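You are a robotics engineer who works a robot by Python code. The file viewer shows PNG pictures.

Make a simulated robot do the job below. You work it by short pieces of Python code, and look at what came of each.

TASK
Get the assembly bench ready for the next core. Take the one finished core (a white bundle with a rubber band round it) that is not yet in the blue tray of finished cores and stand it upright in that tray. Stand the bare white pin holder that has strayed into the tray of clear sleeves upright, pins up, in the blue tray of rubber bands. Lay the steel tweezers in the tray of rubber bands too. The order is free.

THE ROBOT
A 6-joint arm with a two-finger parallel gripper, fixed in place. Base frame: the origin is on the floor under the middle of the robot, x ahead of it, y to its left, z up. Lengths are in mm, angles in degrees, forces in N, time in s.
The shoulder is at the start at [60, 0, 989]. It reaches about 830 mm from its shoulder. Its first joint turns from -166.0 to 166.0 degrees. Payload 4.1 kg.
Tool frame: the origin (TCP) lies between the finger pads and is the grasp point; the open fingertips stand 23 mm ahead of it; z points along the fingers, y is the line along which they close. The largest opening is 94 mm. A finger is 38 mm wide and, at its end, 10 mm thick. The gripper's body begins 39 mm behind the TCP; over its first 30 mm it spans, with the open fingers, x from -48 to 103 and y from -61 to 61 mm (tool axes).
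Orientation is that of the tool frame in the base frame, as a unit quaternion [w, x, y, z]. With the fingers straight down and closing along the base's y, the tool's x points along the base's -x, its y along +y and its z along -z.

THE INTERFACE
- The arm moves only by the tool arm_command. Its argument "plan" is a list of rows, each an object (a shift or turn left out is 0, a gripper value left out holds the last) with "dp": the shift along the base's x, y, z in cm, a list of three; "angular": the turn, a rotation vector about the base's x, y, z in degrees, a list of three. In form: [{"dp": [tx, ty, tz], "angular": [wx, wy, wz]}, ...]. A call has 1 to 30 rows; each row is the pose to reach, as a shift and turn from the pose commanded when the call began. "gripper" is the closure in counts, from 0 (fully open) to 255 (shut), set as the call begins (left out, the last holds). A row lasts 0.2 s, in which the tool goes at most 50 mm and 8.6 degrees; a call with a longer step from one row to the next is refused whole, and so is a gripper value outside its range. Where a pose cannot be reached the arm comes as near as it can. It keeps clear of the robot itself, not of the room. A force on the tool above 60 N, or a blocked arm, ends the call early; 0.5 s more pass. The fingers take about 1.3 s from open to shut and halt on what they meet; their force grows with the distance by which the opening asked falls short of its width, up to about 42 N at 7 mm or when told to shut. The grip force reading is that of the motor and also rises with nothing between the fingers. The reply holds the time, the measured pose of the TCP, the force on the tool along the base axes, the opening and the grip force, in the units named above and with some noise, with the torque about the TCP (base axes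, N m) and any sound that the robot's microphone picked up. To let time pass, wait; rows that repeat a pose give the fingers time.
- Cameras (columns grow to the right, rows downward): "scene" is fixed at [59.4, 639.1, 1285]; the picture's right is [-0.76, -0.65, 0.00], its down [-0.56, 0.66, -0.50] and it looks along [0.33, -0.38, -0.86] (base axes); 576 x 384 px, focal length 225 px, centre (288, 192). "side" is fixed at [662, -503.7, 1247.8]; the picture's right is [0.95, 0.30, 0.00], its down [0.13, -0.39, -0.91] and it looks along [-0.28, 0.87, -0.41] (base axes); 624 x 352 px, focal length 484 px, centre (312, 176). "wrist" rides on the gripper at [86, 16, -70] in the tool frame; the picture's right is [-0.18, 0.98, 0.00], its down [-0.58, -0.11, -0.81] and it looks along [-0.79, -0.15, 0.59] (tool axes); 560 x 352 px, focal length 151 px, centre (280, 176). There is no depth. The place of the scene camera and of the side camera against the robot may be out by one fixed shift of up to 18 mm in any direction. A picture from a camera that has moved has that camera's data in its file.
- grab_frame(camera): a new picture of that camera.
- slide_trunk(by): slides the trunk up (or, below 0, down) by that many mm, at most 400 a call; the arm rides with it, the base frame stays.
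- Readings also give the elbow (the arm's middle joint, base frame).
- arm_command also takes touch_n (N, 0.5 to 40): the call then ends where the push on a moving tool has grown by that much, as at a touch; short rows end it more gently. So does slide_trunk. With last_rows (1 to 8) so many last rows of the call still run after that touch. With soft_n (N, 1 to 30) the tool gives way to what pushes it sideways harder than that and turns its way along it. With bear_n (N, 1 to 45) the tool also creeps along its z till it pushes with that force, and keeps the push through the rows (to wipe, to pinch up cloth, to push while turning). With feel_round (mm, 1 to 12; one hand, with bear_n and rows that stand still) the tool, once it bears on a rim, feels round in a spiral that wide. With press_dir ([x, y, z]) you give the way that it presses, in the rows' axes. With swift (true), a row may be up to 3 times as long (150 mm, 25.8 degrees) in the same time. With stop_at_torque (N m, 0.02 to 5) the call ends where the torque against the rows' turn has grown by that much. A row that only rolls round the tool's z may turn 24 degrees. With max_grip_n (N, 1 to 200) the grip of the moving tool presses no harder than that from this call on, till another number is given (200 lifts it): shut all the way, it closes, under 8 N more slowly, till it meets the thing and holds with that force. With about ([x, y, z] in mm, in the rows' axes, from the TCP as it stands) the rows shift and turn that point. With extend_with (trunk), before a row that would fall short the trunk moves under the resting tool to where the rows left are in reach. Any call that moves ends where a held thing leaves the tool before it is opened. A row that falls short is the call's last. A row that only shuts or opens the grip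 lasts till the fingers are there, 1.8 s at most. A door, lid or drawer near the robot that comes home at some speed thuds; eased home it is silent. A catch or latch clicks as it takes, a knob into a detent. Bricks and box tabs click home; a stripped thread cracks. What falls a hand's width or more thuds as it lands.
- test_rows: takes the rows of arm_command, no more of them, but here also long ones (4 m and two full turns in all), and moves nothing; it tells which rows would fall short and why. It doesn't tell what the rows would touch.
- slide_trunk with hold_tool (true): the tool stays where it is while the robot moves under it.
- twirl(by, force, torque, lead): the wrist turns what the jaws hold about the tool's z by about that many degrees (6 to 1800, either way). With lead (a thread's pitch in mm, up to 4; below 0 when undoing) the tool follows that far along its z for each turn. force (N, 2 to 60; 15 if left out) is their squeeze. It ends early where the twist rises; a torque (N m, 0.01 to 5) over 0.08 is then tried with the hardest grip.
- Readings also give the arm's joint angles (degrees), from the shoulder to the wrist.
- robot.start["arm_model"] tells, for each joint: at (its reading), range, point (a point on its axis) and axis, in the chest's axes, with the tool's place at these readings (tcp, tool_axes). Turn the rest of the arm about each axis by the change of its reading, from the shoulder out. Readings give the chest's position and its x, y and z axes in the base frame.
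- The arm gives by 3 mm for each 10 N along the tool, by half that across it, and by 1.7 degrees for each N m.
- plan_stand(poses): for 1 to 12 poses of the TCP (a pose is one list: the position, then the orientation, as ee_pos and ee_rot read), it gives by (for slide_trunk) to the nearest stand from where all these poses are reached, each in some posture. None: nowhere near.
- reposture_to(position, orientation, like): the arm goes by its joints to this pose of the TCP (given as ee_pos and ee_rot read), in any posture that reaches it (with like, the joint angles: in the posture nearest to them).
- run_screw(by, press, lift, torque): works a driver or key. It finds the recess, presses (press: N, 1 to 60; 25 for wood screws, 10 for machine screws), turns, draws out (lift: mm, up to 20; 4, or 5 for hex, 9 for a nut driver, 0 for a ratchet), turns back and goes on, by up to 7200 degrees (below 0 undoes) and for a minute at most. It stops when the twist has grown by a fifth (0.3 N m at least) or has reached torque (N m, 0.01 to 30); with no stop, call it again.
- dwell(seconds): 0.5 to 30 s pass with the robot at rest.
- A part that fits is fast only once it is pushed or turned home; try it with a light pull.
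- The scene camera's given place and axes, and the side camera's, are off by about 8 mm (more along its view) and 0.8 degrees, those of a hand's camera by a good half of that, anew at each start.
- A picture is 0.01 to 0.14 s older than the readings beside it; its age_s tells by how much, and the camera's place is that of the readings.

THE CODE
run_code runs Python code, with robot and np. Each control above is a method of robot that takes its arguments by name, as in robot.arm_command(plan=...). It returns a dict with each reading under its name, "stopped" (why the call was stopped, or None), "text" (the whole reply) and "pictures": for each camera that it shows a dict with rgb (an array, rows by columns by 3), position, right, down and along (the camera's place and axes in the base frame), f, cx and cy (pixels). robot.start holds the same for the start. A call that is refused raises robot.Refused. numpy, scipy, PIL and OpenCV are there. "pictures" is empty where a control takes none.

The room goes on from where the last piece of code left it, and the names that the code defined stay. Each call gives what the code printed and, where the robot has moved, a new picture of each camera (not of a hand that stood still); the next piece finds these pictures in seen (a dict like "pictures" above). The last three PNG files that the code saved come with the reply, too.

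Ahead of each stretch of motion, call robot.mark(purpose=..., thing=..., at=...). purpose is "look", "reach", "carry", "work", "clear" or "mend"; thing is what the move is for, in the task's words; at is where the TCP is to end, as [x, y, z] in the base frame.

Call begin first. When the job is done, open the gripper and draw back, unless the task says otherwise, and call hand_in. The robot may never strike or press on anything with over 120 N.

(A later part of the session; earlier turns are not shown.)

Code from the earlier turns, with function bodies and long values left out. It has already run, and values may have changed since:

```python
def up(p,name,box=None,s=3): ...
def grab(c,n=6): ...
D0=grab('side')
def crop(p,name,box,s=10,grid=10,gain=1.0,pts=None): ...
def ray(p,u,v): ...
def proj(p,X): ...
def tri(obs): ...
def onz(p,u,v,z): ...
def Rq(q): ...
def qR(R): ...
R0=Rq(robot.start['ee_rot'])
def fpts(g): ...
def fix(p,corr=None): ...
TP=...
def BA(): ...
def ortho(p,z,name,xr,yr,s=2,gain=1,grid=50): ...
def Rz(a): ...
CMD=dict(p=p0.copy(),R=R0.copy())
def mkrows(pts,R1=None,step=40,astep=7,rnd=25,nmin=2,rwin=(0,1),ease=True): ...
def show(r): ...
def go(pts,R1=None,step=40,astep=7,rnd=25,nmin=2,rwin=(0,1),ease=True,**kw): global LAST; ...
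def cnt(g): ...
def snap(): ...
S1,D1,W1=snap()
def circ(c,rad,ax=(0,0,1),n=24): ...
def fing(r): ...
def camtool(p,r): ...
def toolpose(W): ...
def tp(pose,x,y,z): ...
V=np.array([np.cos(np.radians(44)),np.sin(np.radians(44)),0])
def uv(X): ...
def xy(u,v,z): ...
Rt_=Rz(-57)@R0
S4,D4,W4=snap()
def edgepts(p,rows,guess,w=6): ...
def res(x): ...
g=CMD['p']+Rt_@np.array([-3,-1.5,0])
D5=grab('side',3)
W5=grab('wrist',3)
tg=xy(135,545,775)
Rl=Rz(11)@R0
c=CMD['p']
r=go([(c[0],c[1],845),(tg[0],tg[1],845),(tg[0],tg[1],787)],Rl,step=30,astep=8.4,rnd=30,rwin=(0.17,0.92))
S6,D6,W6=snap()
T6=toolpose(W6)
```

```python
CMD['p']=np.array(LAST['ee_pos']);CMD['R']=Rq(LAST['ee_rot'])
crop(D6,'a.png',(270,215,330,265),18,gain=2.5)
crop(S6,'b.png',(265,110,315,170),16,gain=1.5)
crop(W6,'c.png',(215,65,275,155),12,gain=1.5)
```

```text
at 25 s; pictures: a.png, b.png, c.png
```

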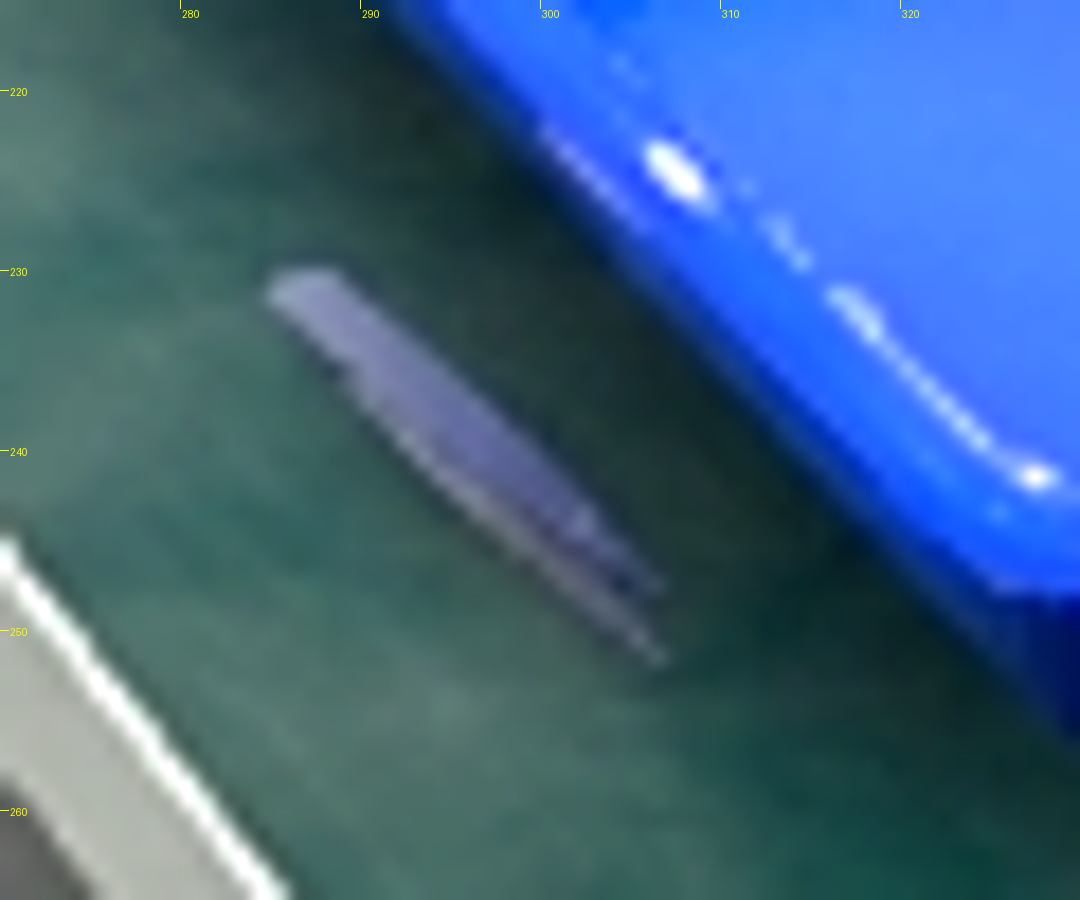

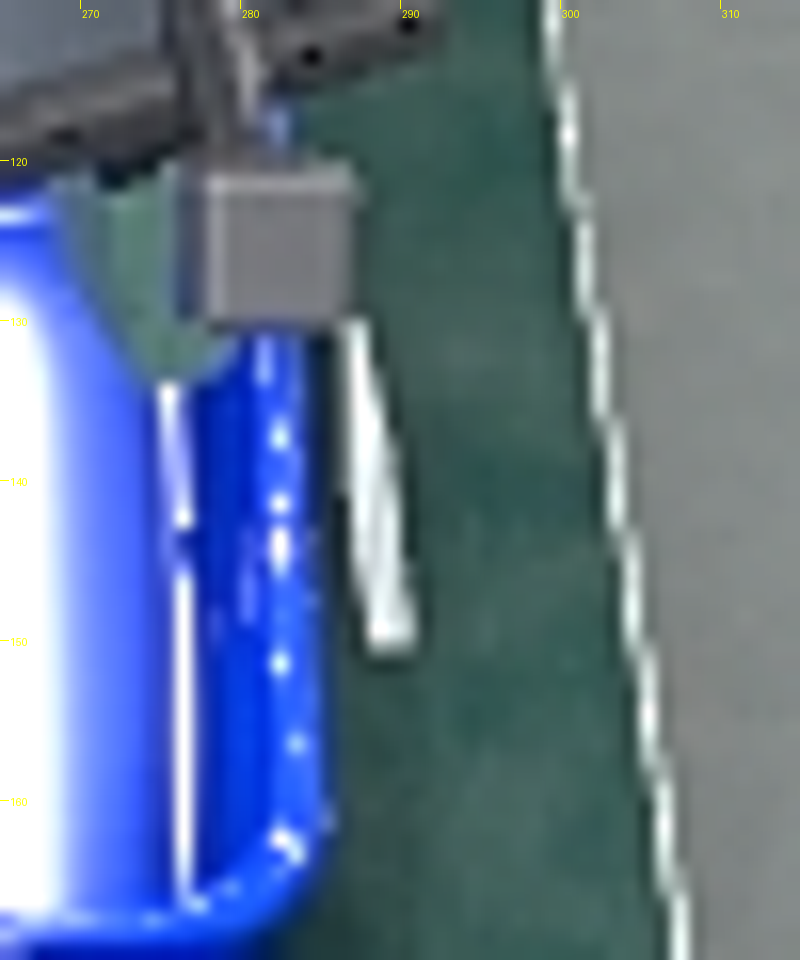

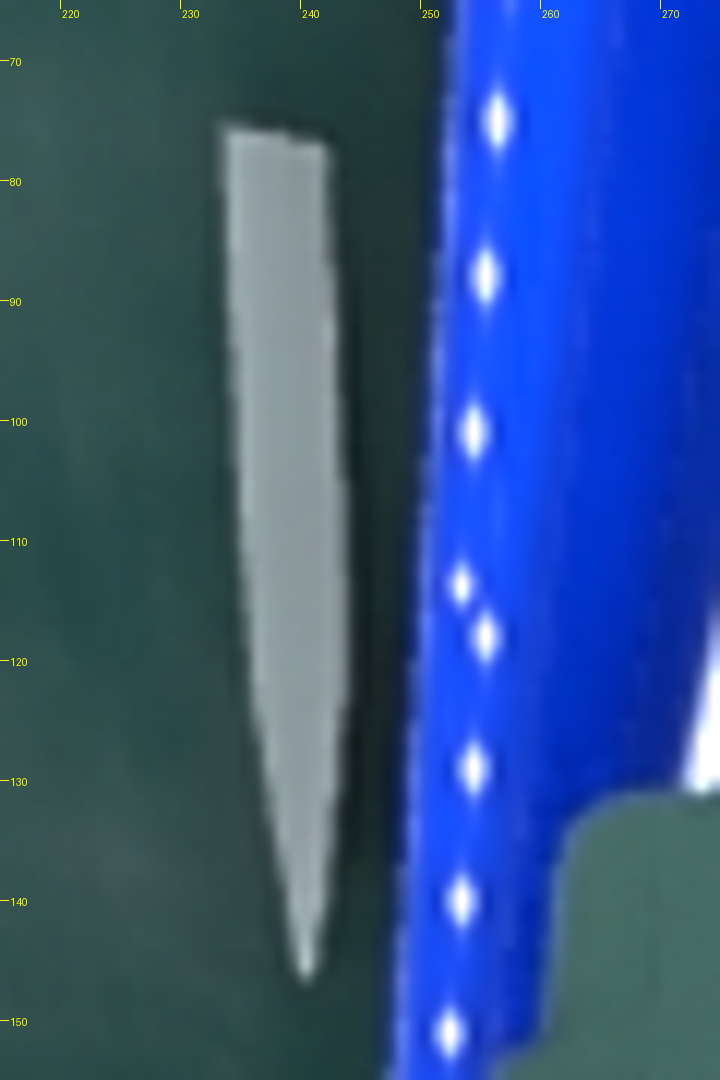

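```python
TP['e1']=[(D6,284.7,231.2),(S6,291,150.7),(W6,233.4,75.2)]
TP['e2']=[(D6,288.5,229.7),(S6,288,150.9),(W6,242.3,76.8)]
TP['et']=[(D6,307,247.8),(W6,240.5,147)]
PT=BA()
for k in('e1','e2','et'):print(k,uv(PT[k]))
o,d=ray(fix(D6),307,251.9);t=((PT['et']-o)[:2]@d[:2])/(d[:2]@d[:2]);print('lower tip',o+t*d)
# rim outer silhouette rays in the (v,z) section
for nm,p,pts in [('W6',W6,[(252.7,66),(251,93),(249,122),(247,152)]),('W4',W4,[(309,100),(318,137)]),('W5',W5,[(323.5,140),(330,170)]),('S6',S6,[(284.3,140),(285.3,157)]),('D6',D6,[(300,222.5),(320,243.5)])]:
    for u,v in pts: print(nm,[uv(onz(fix(p),u,v,z)) for z in(780,785,790)])
```

```text
scene [ 11.33 -13.87  -4.25   0.48   0.08  -0.53]
side [-0.93 -1.03 -8.7  -0.37  0.05 -0.09]
wrist [ 0.41 -0.38  0.29 -0.48  0.4   0.41]
tj [307.88 303.23 757.92] [(0.0, 0.1), (-0.1, -0.0), (0.4, -0.2), (0.0, 0.1)]
t1 [356.82 233.04 754.97] [(-0.1, 0.0), (0.1, 0.0)]
t2 [350.07 228.28 755.05] [(-0.2, -0.1), (0.1, -0.3), (-0.5, 1.0)]
core [474.26 247.91 808.47] [(0.2, 0.1), (0.4, -0.2), (0.2, 0.4), (-0.0, -0.3)]
disc [203.37 519.65 773.72] [(-0.1, 0.1), (-0.2, 0.1), (0.0, 0.1)]
pA [138.38 493.75 805.64] [(0.3, 0.6), (-0.0, 0.3), (-0.0, -0.0)]
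pB [133.82 510.8  802.25] [(-0.1, 0.0), (0.1, 0.1), (-0.3, 0.1)]
pC [138.68 526.27 812.19] [(0.1, -0.2), (0.1, -0.1), (0.2, 0.1)]
ca [608.53 136.02 806.87] [(-0.4, 0.1), (-0.3, 0.2), (-0.0, 0.2)]
cb [576.03 177.73 808.59] [(0.2, -0.3), (0.7, -0.6), (0.1, -0.9)]
cc [723.51 112.34 805.53] [(-0.0, -0.0), (-0.0, 0.0)]
screw [386.3  775.26 760.9 ] [(0.0, 0.0), (-0.0, 0.0)]
q1 [461.99 258.66 834.39] [(-0.2, 0.2), (0.0, 0.1)]
q2 [478.47 264.37 833.91] [(-0.0, 0.0), (0.0, 0.0)]
q3 [490.07 253.36 833.61] [(0.0, -0.0), (-0.0, -0.0)]
ring [557.03 341.5  756.51] [(0.2, -0.6), (1.3, -0.4), (0.5, -0.2)]
e1 [362.55 256.77 751.37] [(-0.0, 0.1), (-0.5, -0.3), (-0.1, -0.1)]
e2 [368.22 263.21 752.18] [(-0.0, 0.1), (-0.1, -0.4), (0.0, -0.1)]
et [427.26 201.18 760.35] [(-0.1, 0.0), (0.1, 0.0)]
[(-0.0, -0.1), (-0.0, -0.3), (0.2, 0.0), (0.2, -0.1), (0.1, -0.1), (0.1, 0.0), (0.1, 0.0), (-0.2, -0.1), (0.1, 0.3), (-0.0, 0.5), (-0.4, 0.1), (-0.5, -0.1), (0.5, -0.4), (-0.9, 0.4), (-0.2, 0.4), (-0.3, 0.4), (-0.2, -0.2), (-0.0, -0.5), (0.0, 0.5), (0.0, 0.4), (-0.2, -0.1), (0.5, 0.4)]
e1 [ 67.1 439.2 751.4]
e2 [ 66.4 447.7 752.2]
et [152.1 447.1 760.3]
lower tip [427.4  201.23 751.45]
W6 [array([ 45.9, 459.1, 780. ]), array([ 44.1, 459.5, 785. ]), array([ 42.4, 459.9, 790. ])]
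W6 [array([ 66.2, 458.9, 780. ]), array([ 63.7, 459.3, 785. ]), array([ 61.2, 459.7, 790. ])]
W6 [array([ 95.7, 458.5, 780. ]), array([ 92.1, 458.9, 785. ]), array([ 88.5, 459.3, 790. ])]
W6 [array([139.6, 457.8, 780. ]), array([134.4, 458.3, 785. ]), array([129.2, 458.7, 790. ])]
W4 [array([ 12.4, 457.8, 780. ]), array([  9.6, 457.8, 785. ]), array([  6.8, 457.8, 790. ])]
W4 [array([ 50.6, 457.9, 780. ]), array([ 46.1, 457.9, 785. ]), array([ 41.7, 458. , 790. ])]
W5 [array([  9.1, 457.7, 780. ]), array([  4.4, 457.5, 785. ]), array([ -0.3, 457.3, 790. ])]
W5 [array([ 36.8, 457.9, 780. ]), array([ 29.9, 457.7, 785. ]), array([ 22.9, 457.5, 790. ])]
S6 [array([ 85.2, 458. , 780. ]), array([ 80.4, 458.1, 785. ]), array([ 75.6, 458.3, 790. ])]
S6 [array([ 17.5, 457.9, 780. ]), array([ 13.4, 458.1, 785. ]), array([  9.2, 458.2, 790. ])]
D6 [array([ 94. , 460.4, 780. ]), array([101.7, 456.8, 785. ]), array([109.5, 453.3, 790. ])]
D6 [array([176.9, 461.2, 780. ]), array([183.8, 457.6, 785. ]), array([190.7, 454. , 790. ])]
at 25 s; pictures: none, as the robot has not moved
```

```python
def ontoolx(W,u,v,x):
    pt,Rt=toolpose(W);o,d=ray(fix(W),u,v);o=Rt.T@(o-pt);d=Rt.T@d;return o+d*(x-o[0])/d[0]
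for nm,(u,v) in dict(tip_in=(297,126.5),tip_out=(312.3,127),step_in=(316,143.5),step_out=(319.5,144.5),top_out=(328.5,180),top_in=(304.5,186),blk_out=(331.5,181),blk_out2=(334.5,191)).items():
    print(nm,ontoolx(W4,u,v,18.3))
print()
for nm,(u,v) in dict(tip_in=(285.3,128.3),tip_out=(299.5,129),step_in=(302,146),step_out=(305.5,147),top_out=(312.3,182),top_in=(289,187.5),blk_out=(314.5,183),Ltip_in=(262.7,132),Ltip_out=(250.3,135.5),Lstep=(245,155.3),Ltop=(237,189.5),Ltopin=(257.5,191)).items():
    print(nm,ontoolx(W5,u,v,18.3))
```

```text
tip_in [18.3  16.61 23.3 ]
tip_out [18.3  27.01 20.02]
step_in [18.3  27.07  3.26]
step_out [18.3  29.02  1.93]
top_out [ 18.3   29.31 -24.86]
top_in [ 18.3   16.73 -26.96]
blk_out [ 18.3   30.65 -25.66]
blk_out2 [ 18.3   30.87 -31.6 ]

tip_in [18.3   8.12 23.41]
tip_out [18.3  18.13 20.06]
step_in [18.3  18.25  2.81]
step_out [18.3  20.31  1.48]
top_out [ 18.3   21.   -25.02]
top_in [ 18.3    8.57 -26.88]
blk_out [ 18.3   22.03 -25.78]
Ltip_in [18.3  -8.86 23.37]
Ltip_out [ 18.3  -18.3   21.61]
Lstep [ 18.3  -19.8    1.72]
Ltop [ 18.3  -21.08 -24.61]
Ltopin [ 18.3   -8.79 -27.01]
at 25 s; pictures: none, as the robot has not moved
```

```python
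Rm=Rz(-45)@R0
a=xy(93,432,783)
robot.mark(purpose='mend',thing='steel tweezers',at=a.round(0).tolist())
r=go([xy(93,431,845),xy(93,431,814)],Rm,step=22,rnd=20,gripper=cnt(20))
S7,D7,W7=snap();T7=toolpose(W7);print(uv(T7[0]),uv(r['ee_pos']))
M=np.array([PT[k] for k in('e1','e2','et')]+[xy(u,458,784) for u in range(40,160,10)])
crop(W7,'a.png',(200,50,360,210),7,gain=1.5,pts=proj(fix(W7),M))
```

```text
5 rows
{'stopped': None, 'time': 26.3, 'ee_pos': [372.4, 231.3, 814.2], 'ee_rot': [-0.001, 0.383, 0.924, -0.001], 'force': [-0.3, -0.4, -0.6], 'wrist_torque': [0.0, -0.03, 0.05], 'finger_gap': 20.1, 'grip_force': 0.2, 'joint angles': [-36.5, 26.6, 0.0, 119.7, 0.2, 33.6, 81.3]}
["joints allow a turn about the tool's z of: [90.0, -250.0]"]
[ 92.9 429.1 815.6] [ 92.3 428.6 814.2]
at 26 s; pictures: scene, wrist, side, a.png
```

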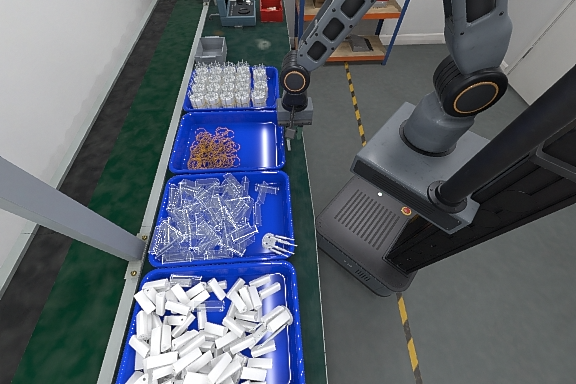

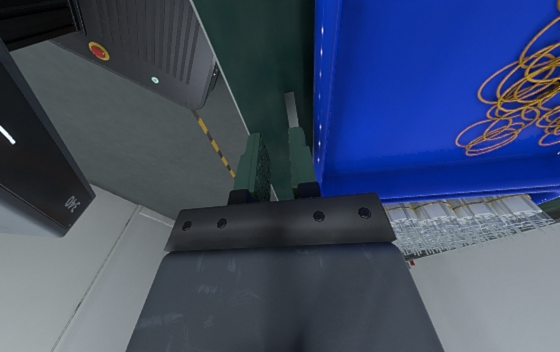

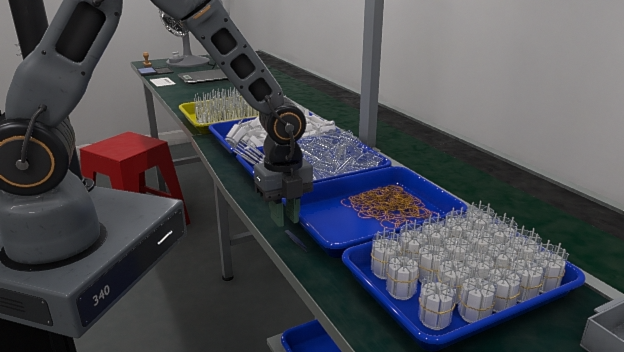

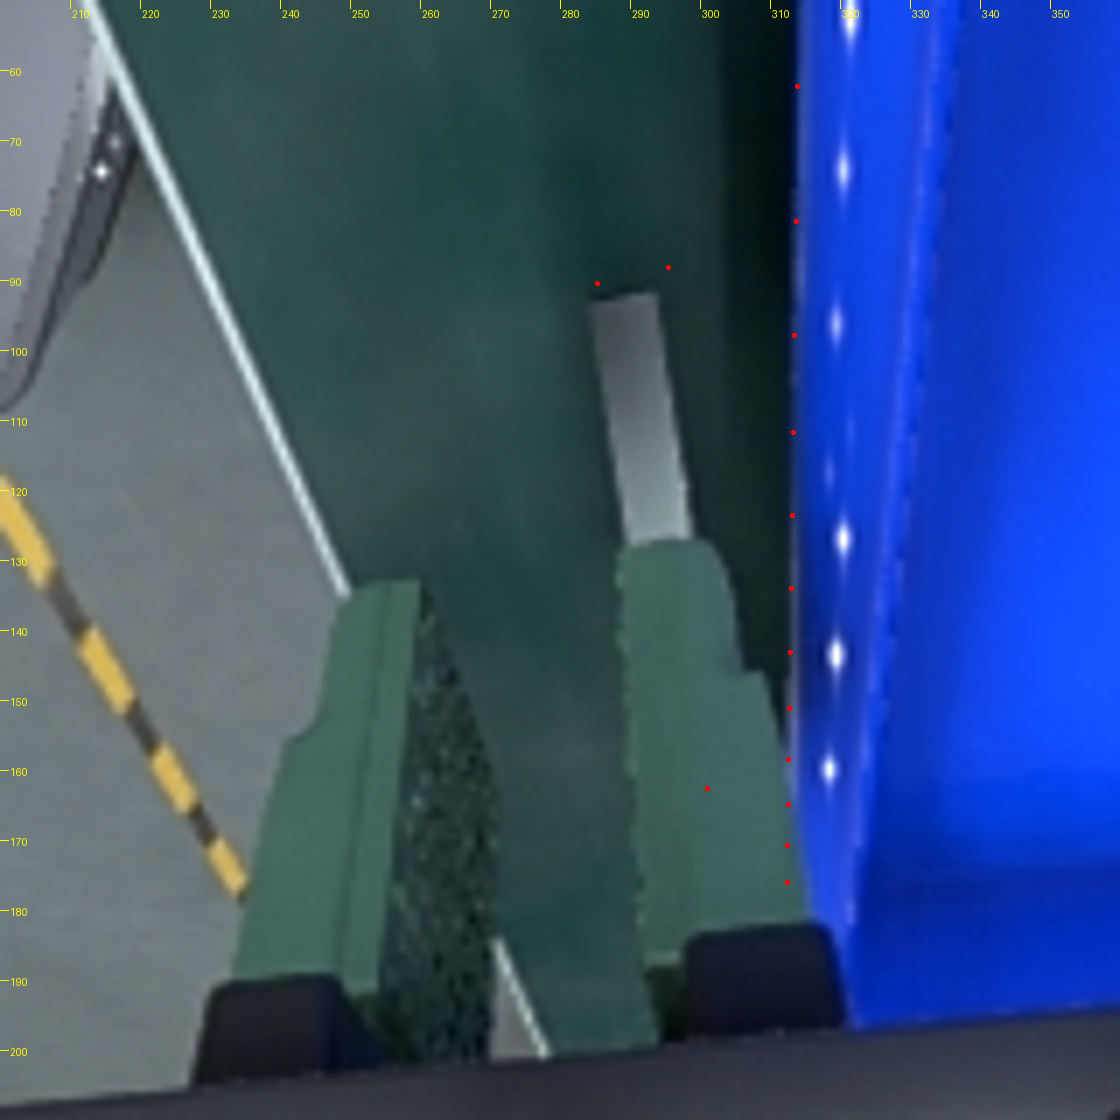

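```python
r=go([xy(94,433,788)],step=10)
r=go([xy(94,433,773)],step=1.2,ease=False,touch_n=2.5)
print(uv(r['ee_pos']))
if r['stopped']:
    CMD['p']=xy(94,433,r['ee_pos'][2])
    rows=[dict(dp=(-V*d/10).tolist()) for d in(0,0,1,3,6,9,12,14,15)]
    r=robot.arm_command(plan=rows,bear_n=3);show(r);print(uv(r['ee_pos']))
S8,D8,W8=snap();T8=toolpose(W8);print(uv(T8[0]))
crop(W8,'a.png',(200,50,360,210),7,gain=1.5,pts=proj(fix(W8),M))
crop(D8,'b.png',(250,190,330,270),12,gain=2.5,pts=proj(fix(D8),M[:3]))
```

```text
4 rows
{'stopped': None, 'time': 27.6, 'ee_pos': [376.2, 232.3, 789.0], 'ee_rot': [-0.001, 0.381, 0.925, 0.0], 'force': [0.3, 0.0, -1.4], 'wrist_torque': [-0.01, -0.03, 0.01], 'finger_gap': 20.1, 'grip_force': 0.0, 'joint angles': [-36.3, 30.9, 0.0, 119.0, 0.2, 30.2, 81.0]}
["joints allow a turn about the tool's z of: [90.0, -250.0]"]
13 rows
{'stopped': "stopped in row 13: the force on the tool changed by as much as was asked; the commanded pose now lies on the row's line, as far along as the tool got", 'time': 30.8, 'ee_pos': [375.5, 233.7, 775.1], 'ee_rot': [-0.001, 0.381, 0.925, 0.001], 'force': [0.2, -1.3, 0.1], 'wrist_torque': [0.03, -0.03, 0.0], 'finger_gap': 20.1, 'grip_force': 0.0, 'joint angles': [-36.5, 32.9, 0.0, 118.6, 0.1, 28.4, 81.2]}
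["joints allow a turn about the tool's z of: [90.0, -250.0]", "stopped in row 13: the force on the tool changed by as much as was asked; the commanded pose now lies on the row's line, as far along as the tool got"]
[ 92.7 432.5 775.1]
{'stopped': None, 'time': 33.0, 'ee_pos': [365.4, 223.4, 775.4], 'ee_rot': [0.0, 0.381, 0.924, 0.002], 'force': [0.0, 1.6, 2.4], 'wrist_torque': [0.05, -0.03, 0.01], 'finger_gap': 20.2, 'grip_force': 0.7, 'joint angles': [-36.0, 31.3, 0.0, 121.9, 0.3, 26.5, 80.5]}
["joints allow a turn about the tool's z of: [90.0, -250.0]"]
[ 93.1 418.  775.4]
[ 93.4 417.6 775.5]
at 33 s; pictures: scene, wrist, side, a.png, b.png
```

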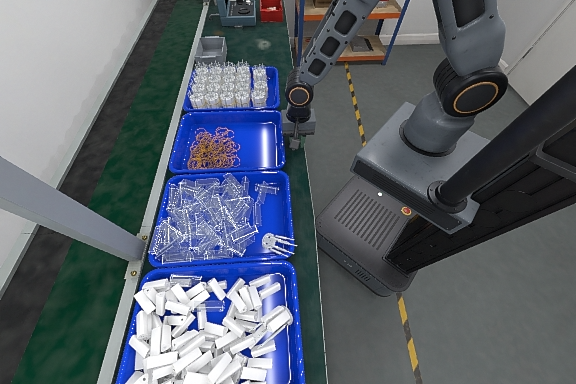

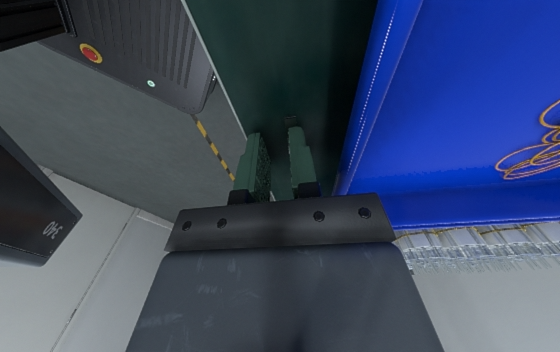

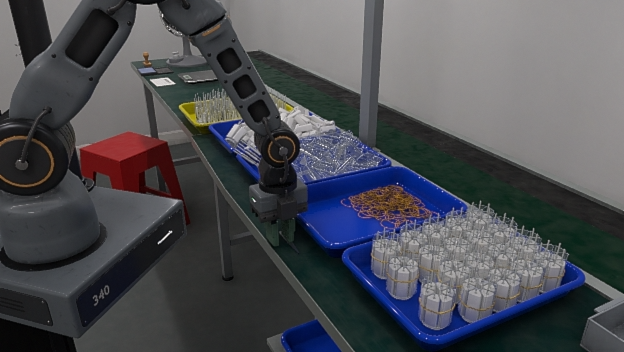

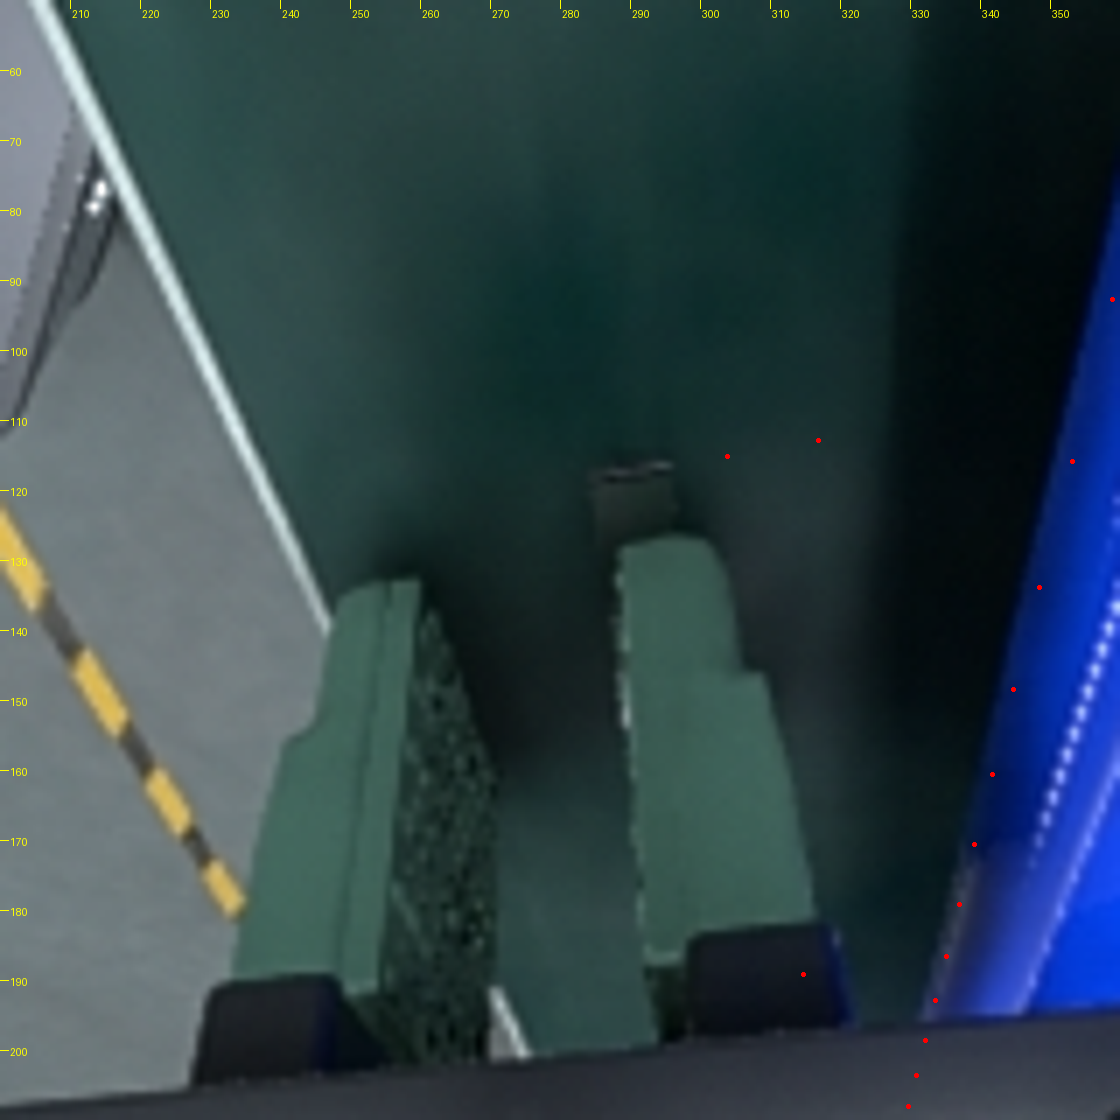

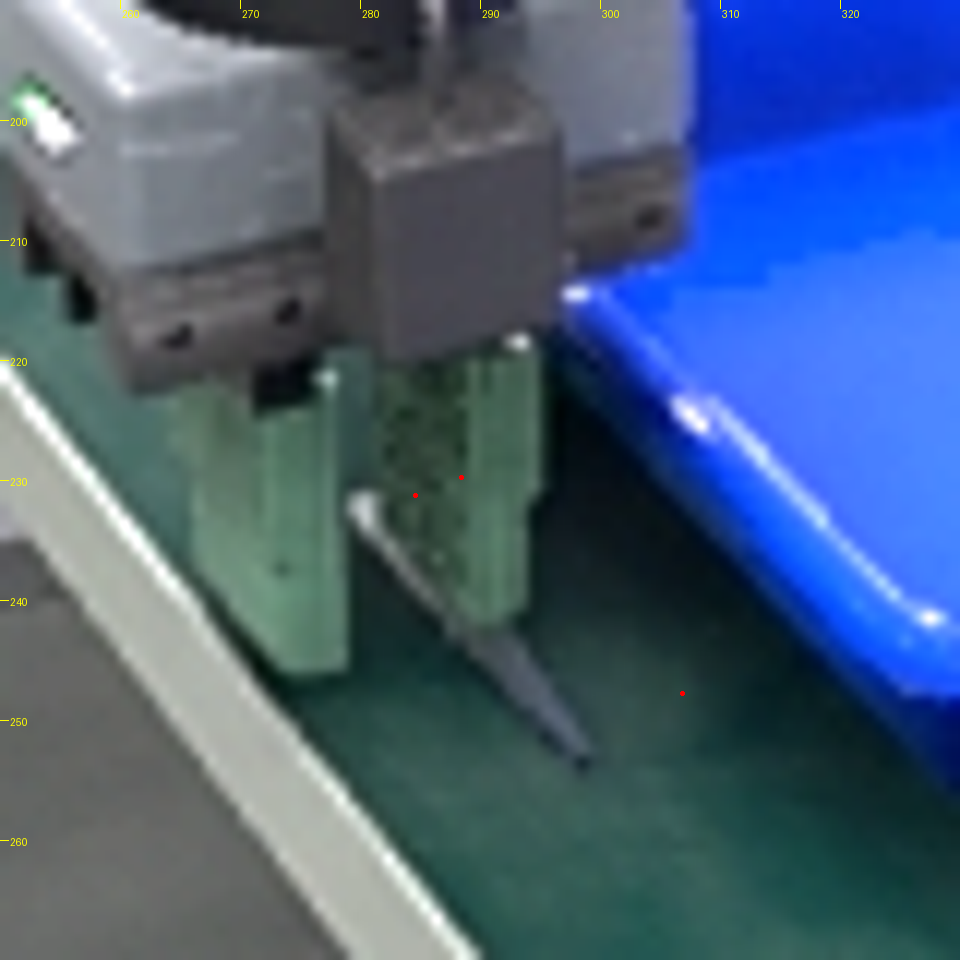

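```python
ea=onz(fix(W8),284,118,752);eb=onz(fix(W8),296,116.3,752);et=onz(fix(D8),299,253.7,752)
print(uv(ea),uv(eb),uv(et))
CMD['p']=xy(94,418,775.0)
robot.mark(purpose='mend',thing='steel tweezers',at=xy(104,430.5,773).round(0).tolist())
r=go([xy(94,418,789),xy(104,430.5,789),xy(104,430.5,785)],step=7,rnd=5)
S9,D9,W9=snap();T9=toolpose(W9);print(uv(T9[0]),uv(r['ee_pos']))
crop(W9,'a.png',(220,80,340,200),9,gain=2)
crop(D9,'b.png',(250,190,330,270),12,gain=2.5)
```

```text
[ 66.6 425.6 752. ] [ 66.7 433.8 752. ] [151.7 431.2 752. ]
6 rows
{'stopped': None, 'time': 34.5, 'ee_pos': [380.9, 222.7, 784.1], 'ee_rot': [-0.001, 0.381, 0.924, 0.0], 'force': [-0.3, -0.2, -0.3], 'wrist_torque': [-0.01, 0.0, 0.0], 'finger_gap': 20.1, 'grip_force': 0.1, 'joint angles': [-34.9, 31.3, 0.0, 119.1, 0.2, 29.6, 79.5]}
["joints allow a turn about the tool's z of: [90.0, -250.0]"]
[102.8 430.5 785. ] [104.4 428.7 784.1]
at 35 s; pictures: scene, wrist, side, a.png, b.png
```

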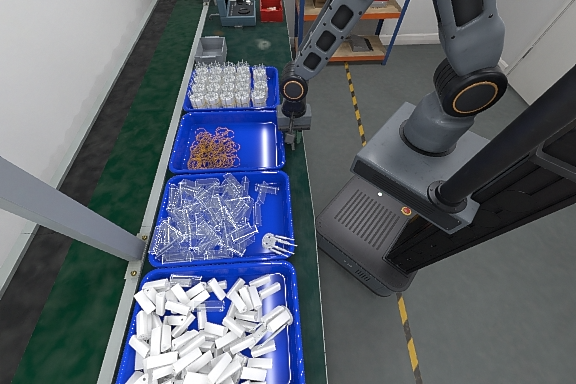

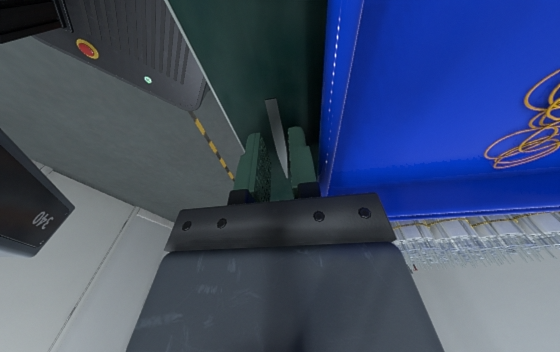

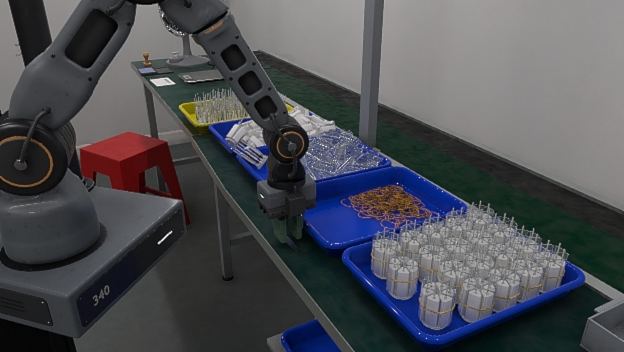

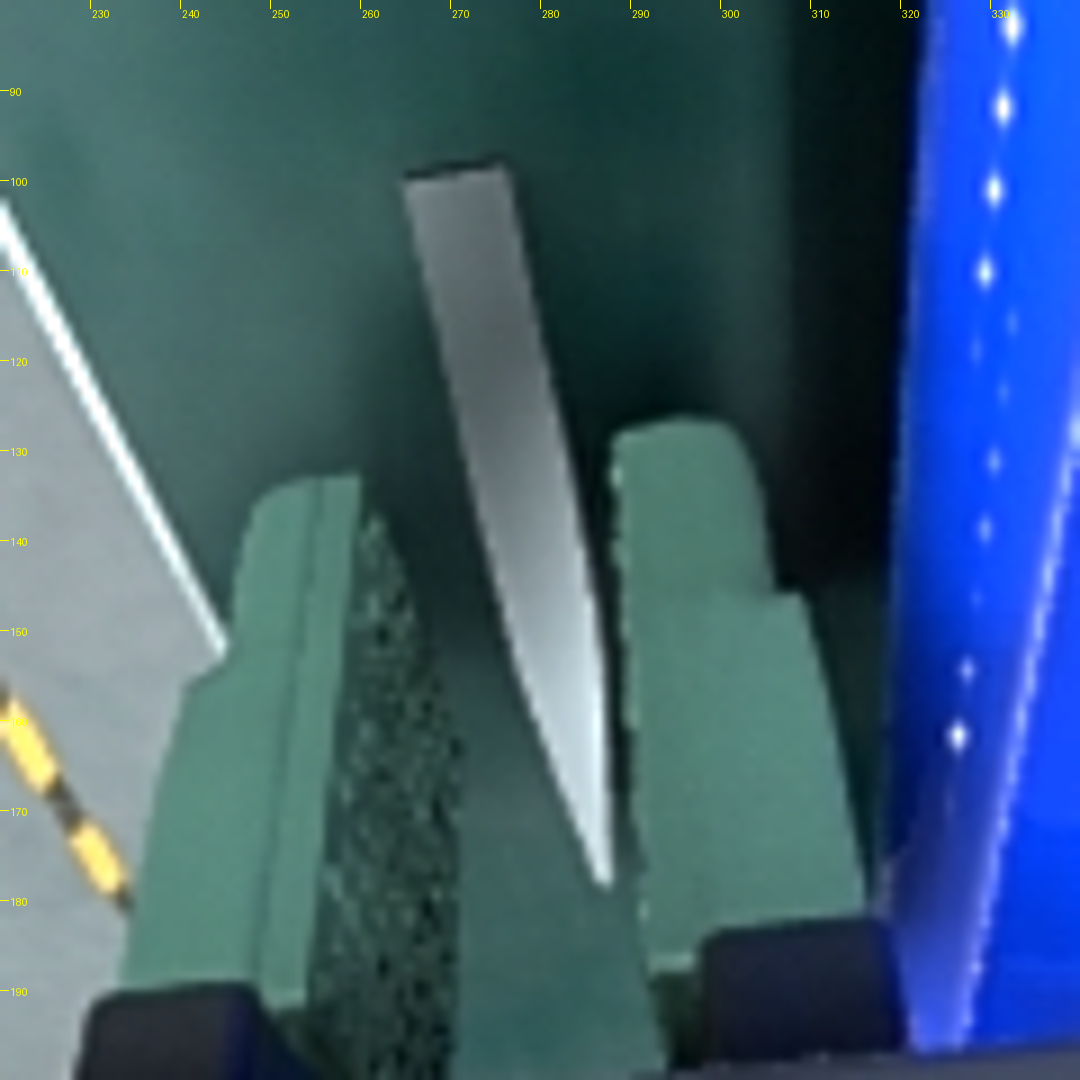

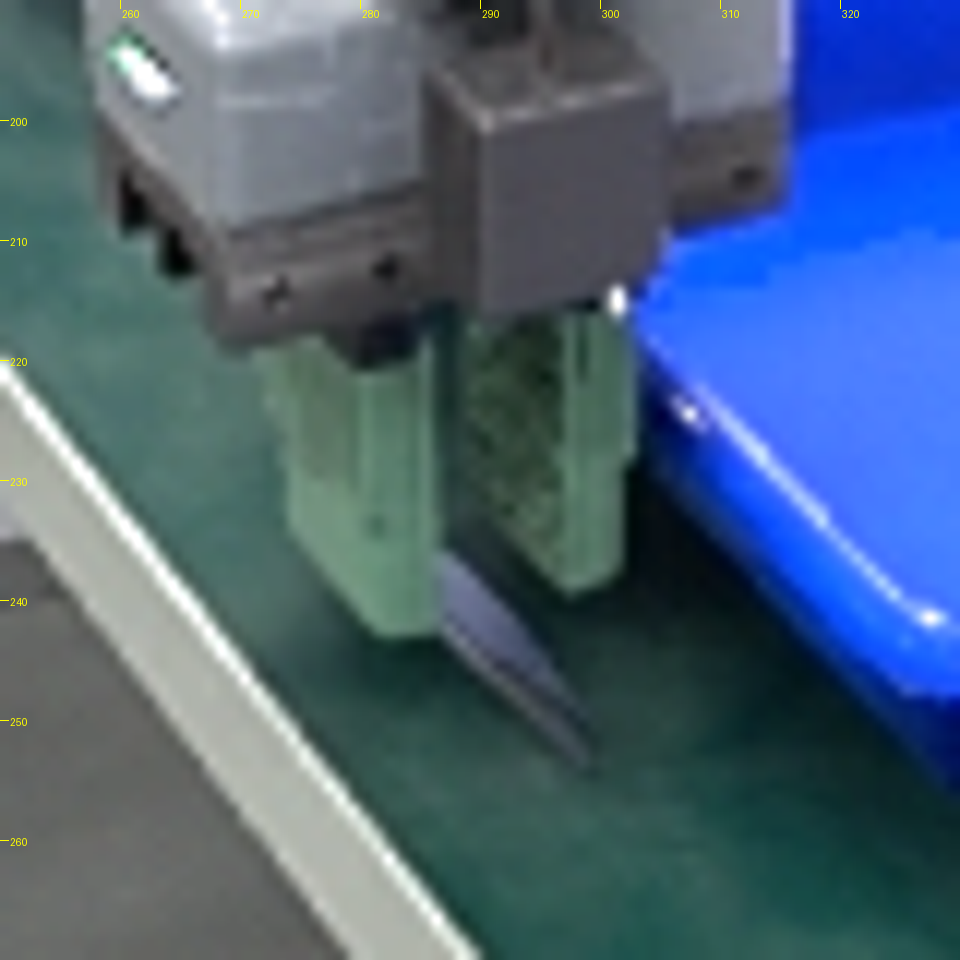

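```python
for u,v,z in[(270.5,99.3,752),(287,178.7,759)]: print(T9[1].T@(onz(fix(W9),u,v,z)-T9[0]))
r=go([xy(104,431.3,769)],step=1.4,ease=False,touch_n=2.5)
print(uv(r['ee_pos']))
if r['stopped'] and r['ee_pos'][2]<774.5:
    CMD['p']=xy(104,431.1,r['ee_pos'][2])
    r=robot.arm_command(plan=[{}],gripper=255,max_grip_n=6);show(r)
S10,D10,W10=snap();print(uv(toolpose(W10)[0]))
crop(W10,'a.png',(220,80,340,200),9,gain=2)
crop(D10,'b.png',(250,190,330,270),12,gain=2.5)
```

```text
[36.1   1.08 33.01]
[-49.02  -0.48  25.89]
12 rows
{'stopped': "stopped in row 10: the force on the tool changed by as much as was asked; the commanded pose now lies on the row's line, as far along as the tool got", 'time': 37.0, 'ee_pos': [381.4, 224.1, 773.3], 'ee_rot': [-0.001, 0.381, 0.924, 0.0], 'force': [-0.2, 0.1, 0.4], 'wrist_torque': [0.01, -0.04, 0.01], 'finger_gap': 20.1, 'grip_force': 0.0, 'joint angles': [-35.0, 33.2, 0.0, 118.8, 0.2, 28.0, 79.6]}
["joints allow a turn about the tool's z of: [90.0, -250.0]", "stopped in row 10: the force on the tool changed by as much as was asked; the commanded pose now lies on the row's line, as far along as the tool got"]
[103.7 430.  773.3]
{'stopped': None, 'time': 38.4, 'ee_pos': [381.4, 224.4, 773.3], 'ee_rot': [0.0, 0.381, 0.924, -0.001], 'force': [-0.6, -0.4, -0.2], 'wrist_torque': [0.0, 0.0, 0.01], 'finger_gap': 8.2, 'grip_force': 10.0, 'joint angles': [-35.0, 33.2, 0.0, 118.8, 0.0, 28.0, 79.8]}
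['mean force: [0.01, -0.16, 0.31]', "joints allow a turn about the tool's z of: [90.0, -250.0]"]
[103.3 430.8 773.8]
at 38 s; pictures: scene, wrist, side, a.png, b.png
```

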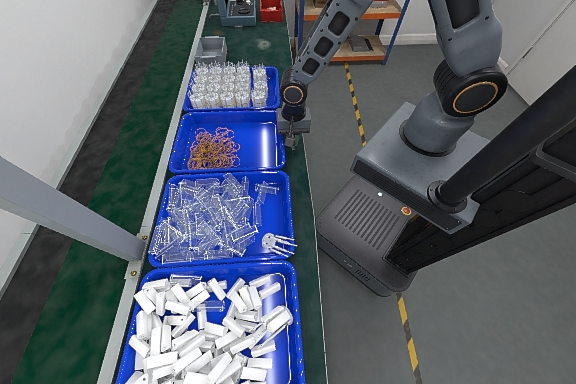

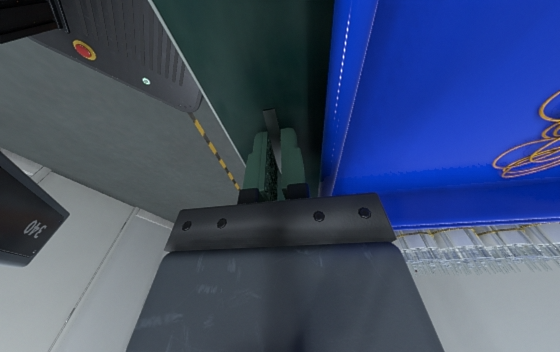

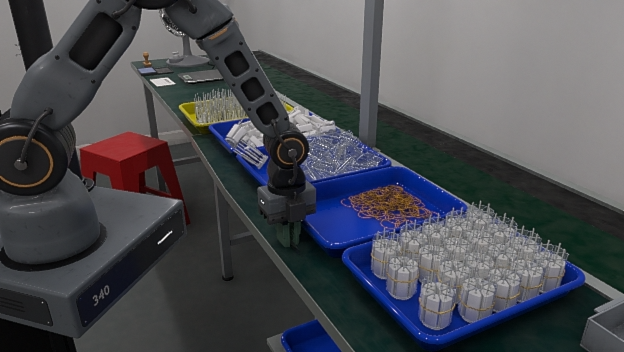

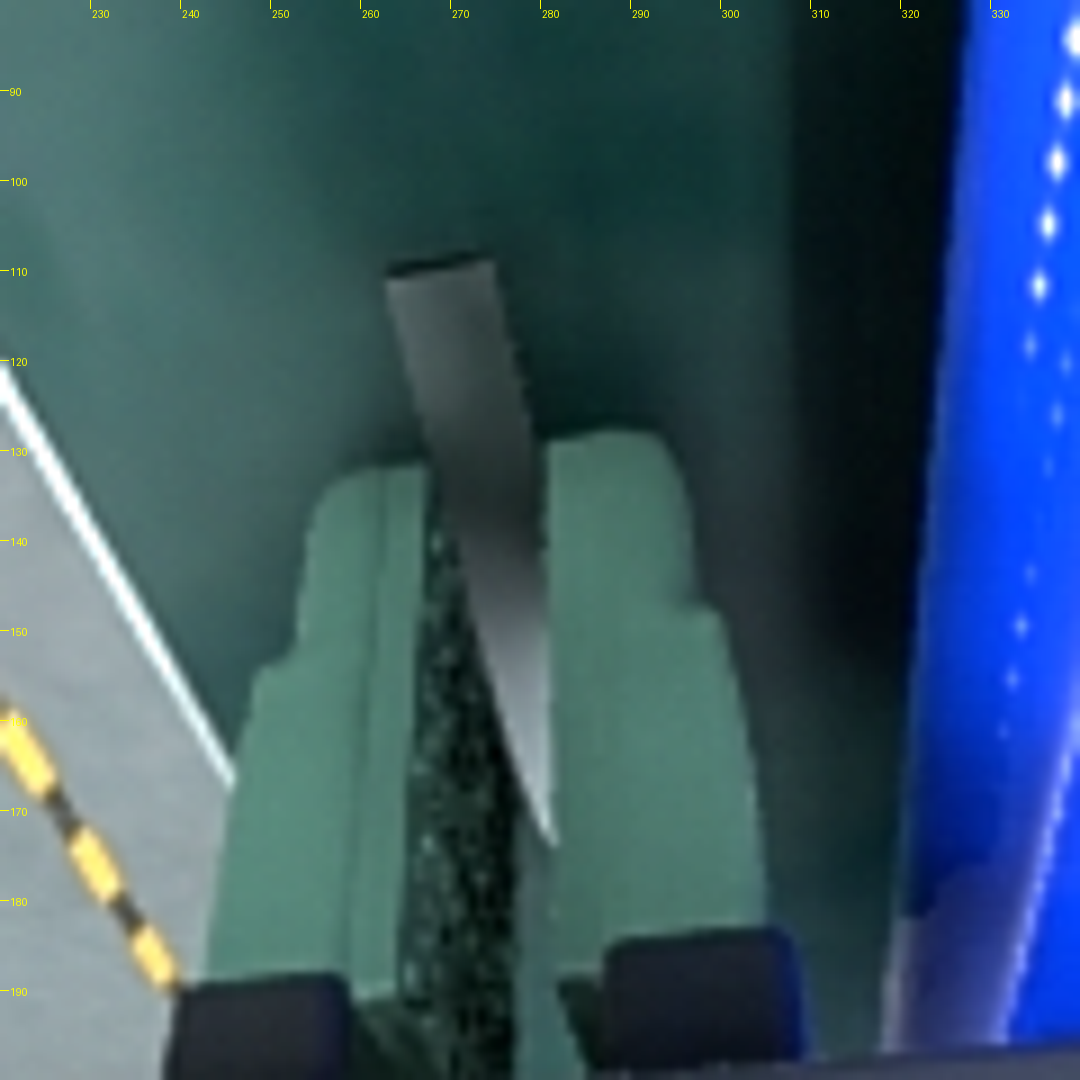

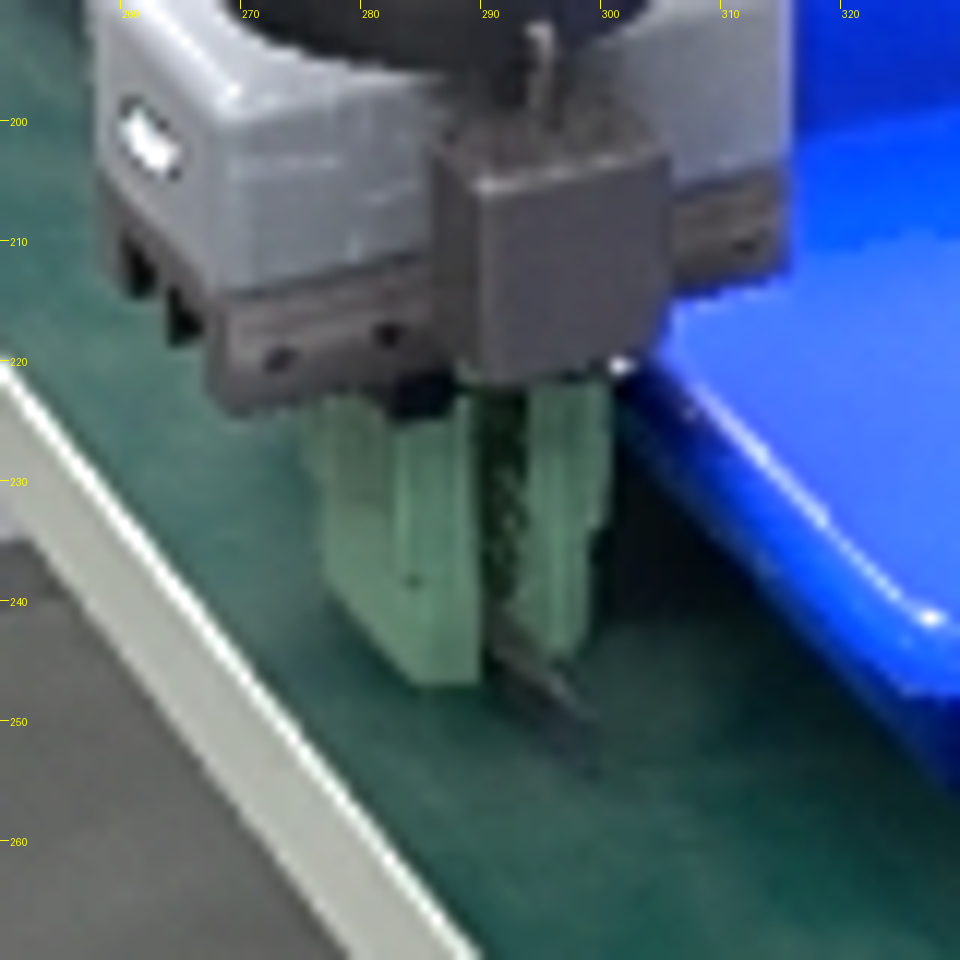

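```python
tg=xy(127,540,776)
robot.mark(purpose='carry',thing='steel tweezers',at=tg.round(0).tolist())
Rl=Rz(-12)@R0
c=CMD['p']
r=go([(c[0],c[1],830),(tg[0],tg[1],830),(tg[0],tg[1],785)],Rl,step=26,astep=8,rnd=20,rwin=(0.25,0.92))
S11,D11,W11=snap();print(uv(toolpose(W11)[0]))
crop(W11,'a.png',(200,60,360,210),7,gain=1.5)
crop(D11,'b.png',(300,170,400,260),10,gain=1.6)
```

```text
10 rows
{'stopped': None, 'time': 40.9, 'ee_pos': [473.7, 284.0, 785.1], 'ee_rot': [-0.001, 0.104, 0.995, -0.002], 'force': [0.0, -1.0, 0.1], 'wrist_torque': [0.02, -0.03, 0.01], 'finger_gap': 8.3, 'grip_force': 6.9, 'joint angles': [-34.4, 45.1, 0.0, 91.8, -0.1, 43.4, 46.5]}
["joints allow a turn about the tool's z of: [120.0, -220.0]"]
[126.1 539.9 786.8]
at 41 s; pictures: scene, wrist, side, a.png, b.png
```

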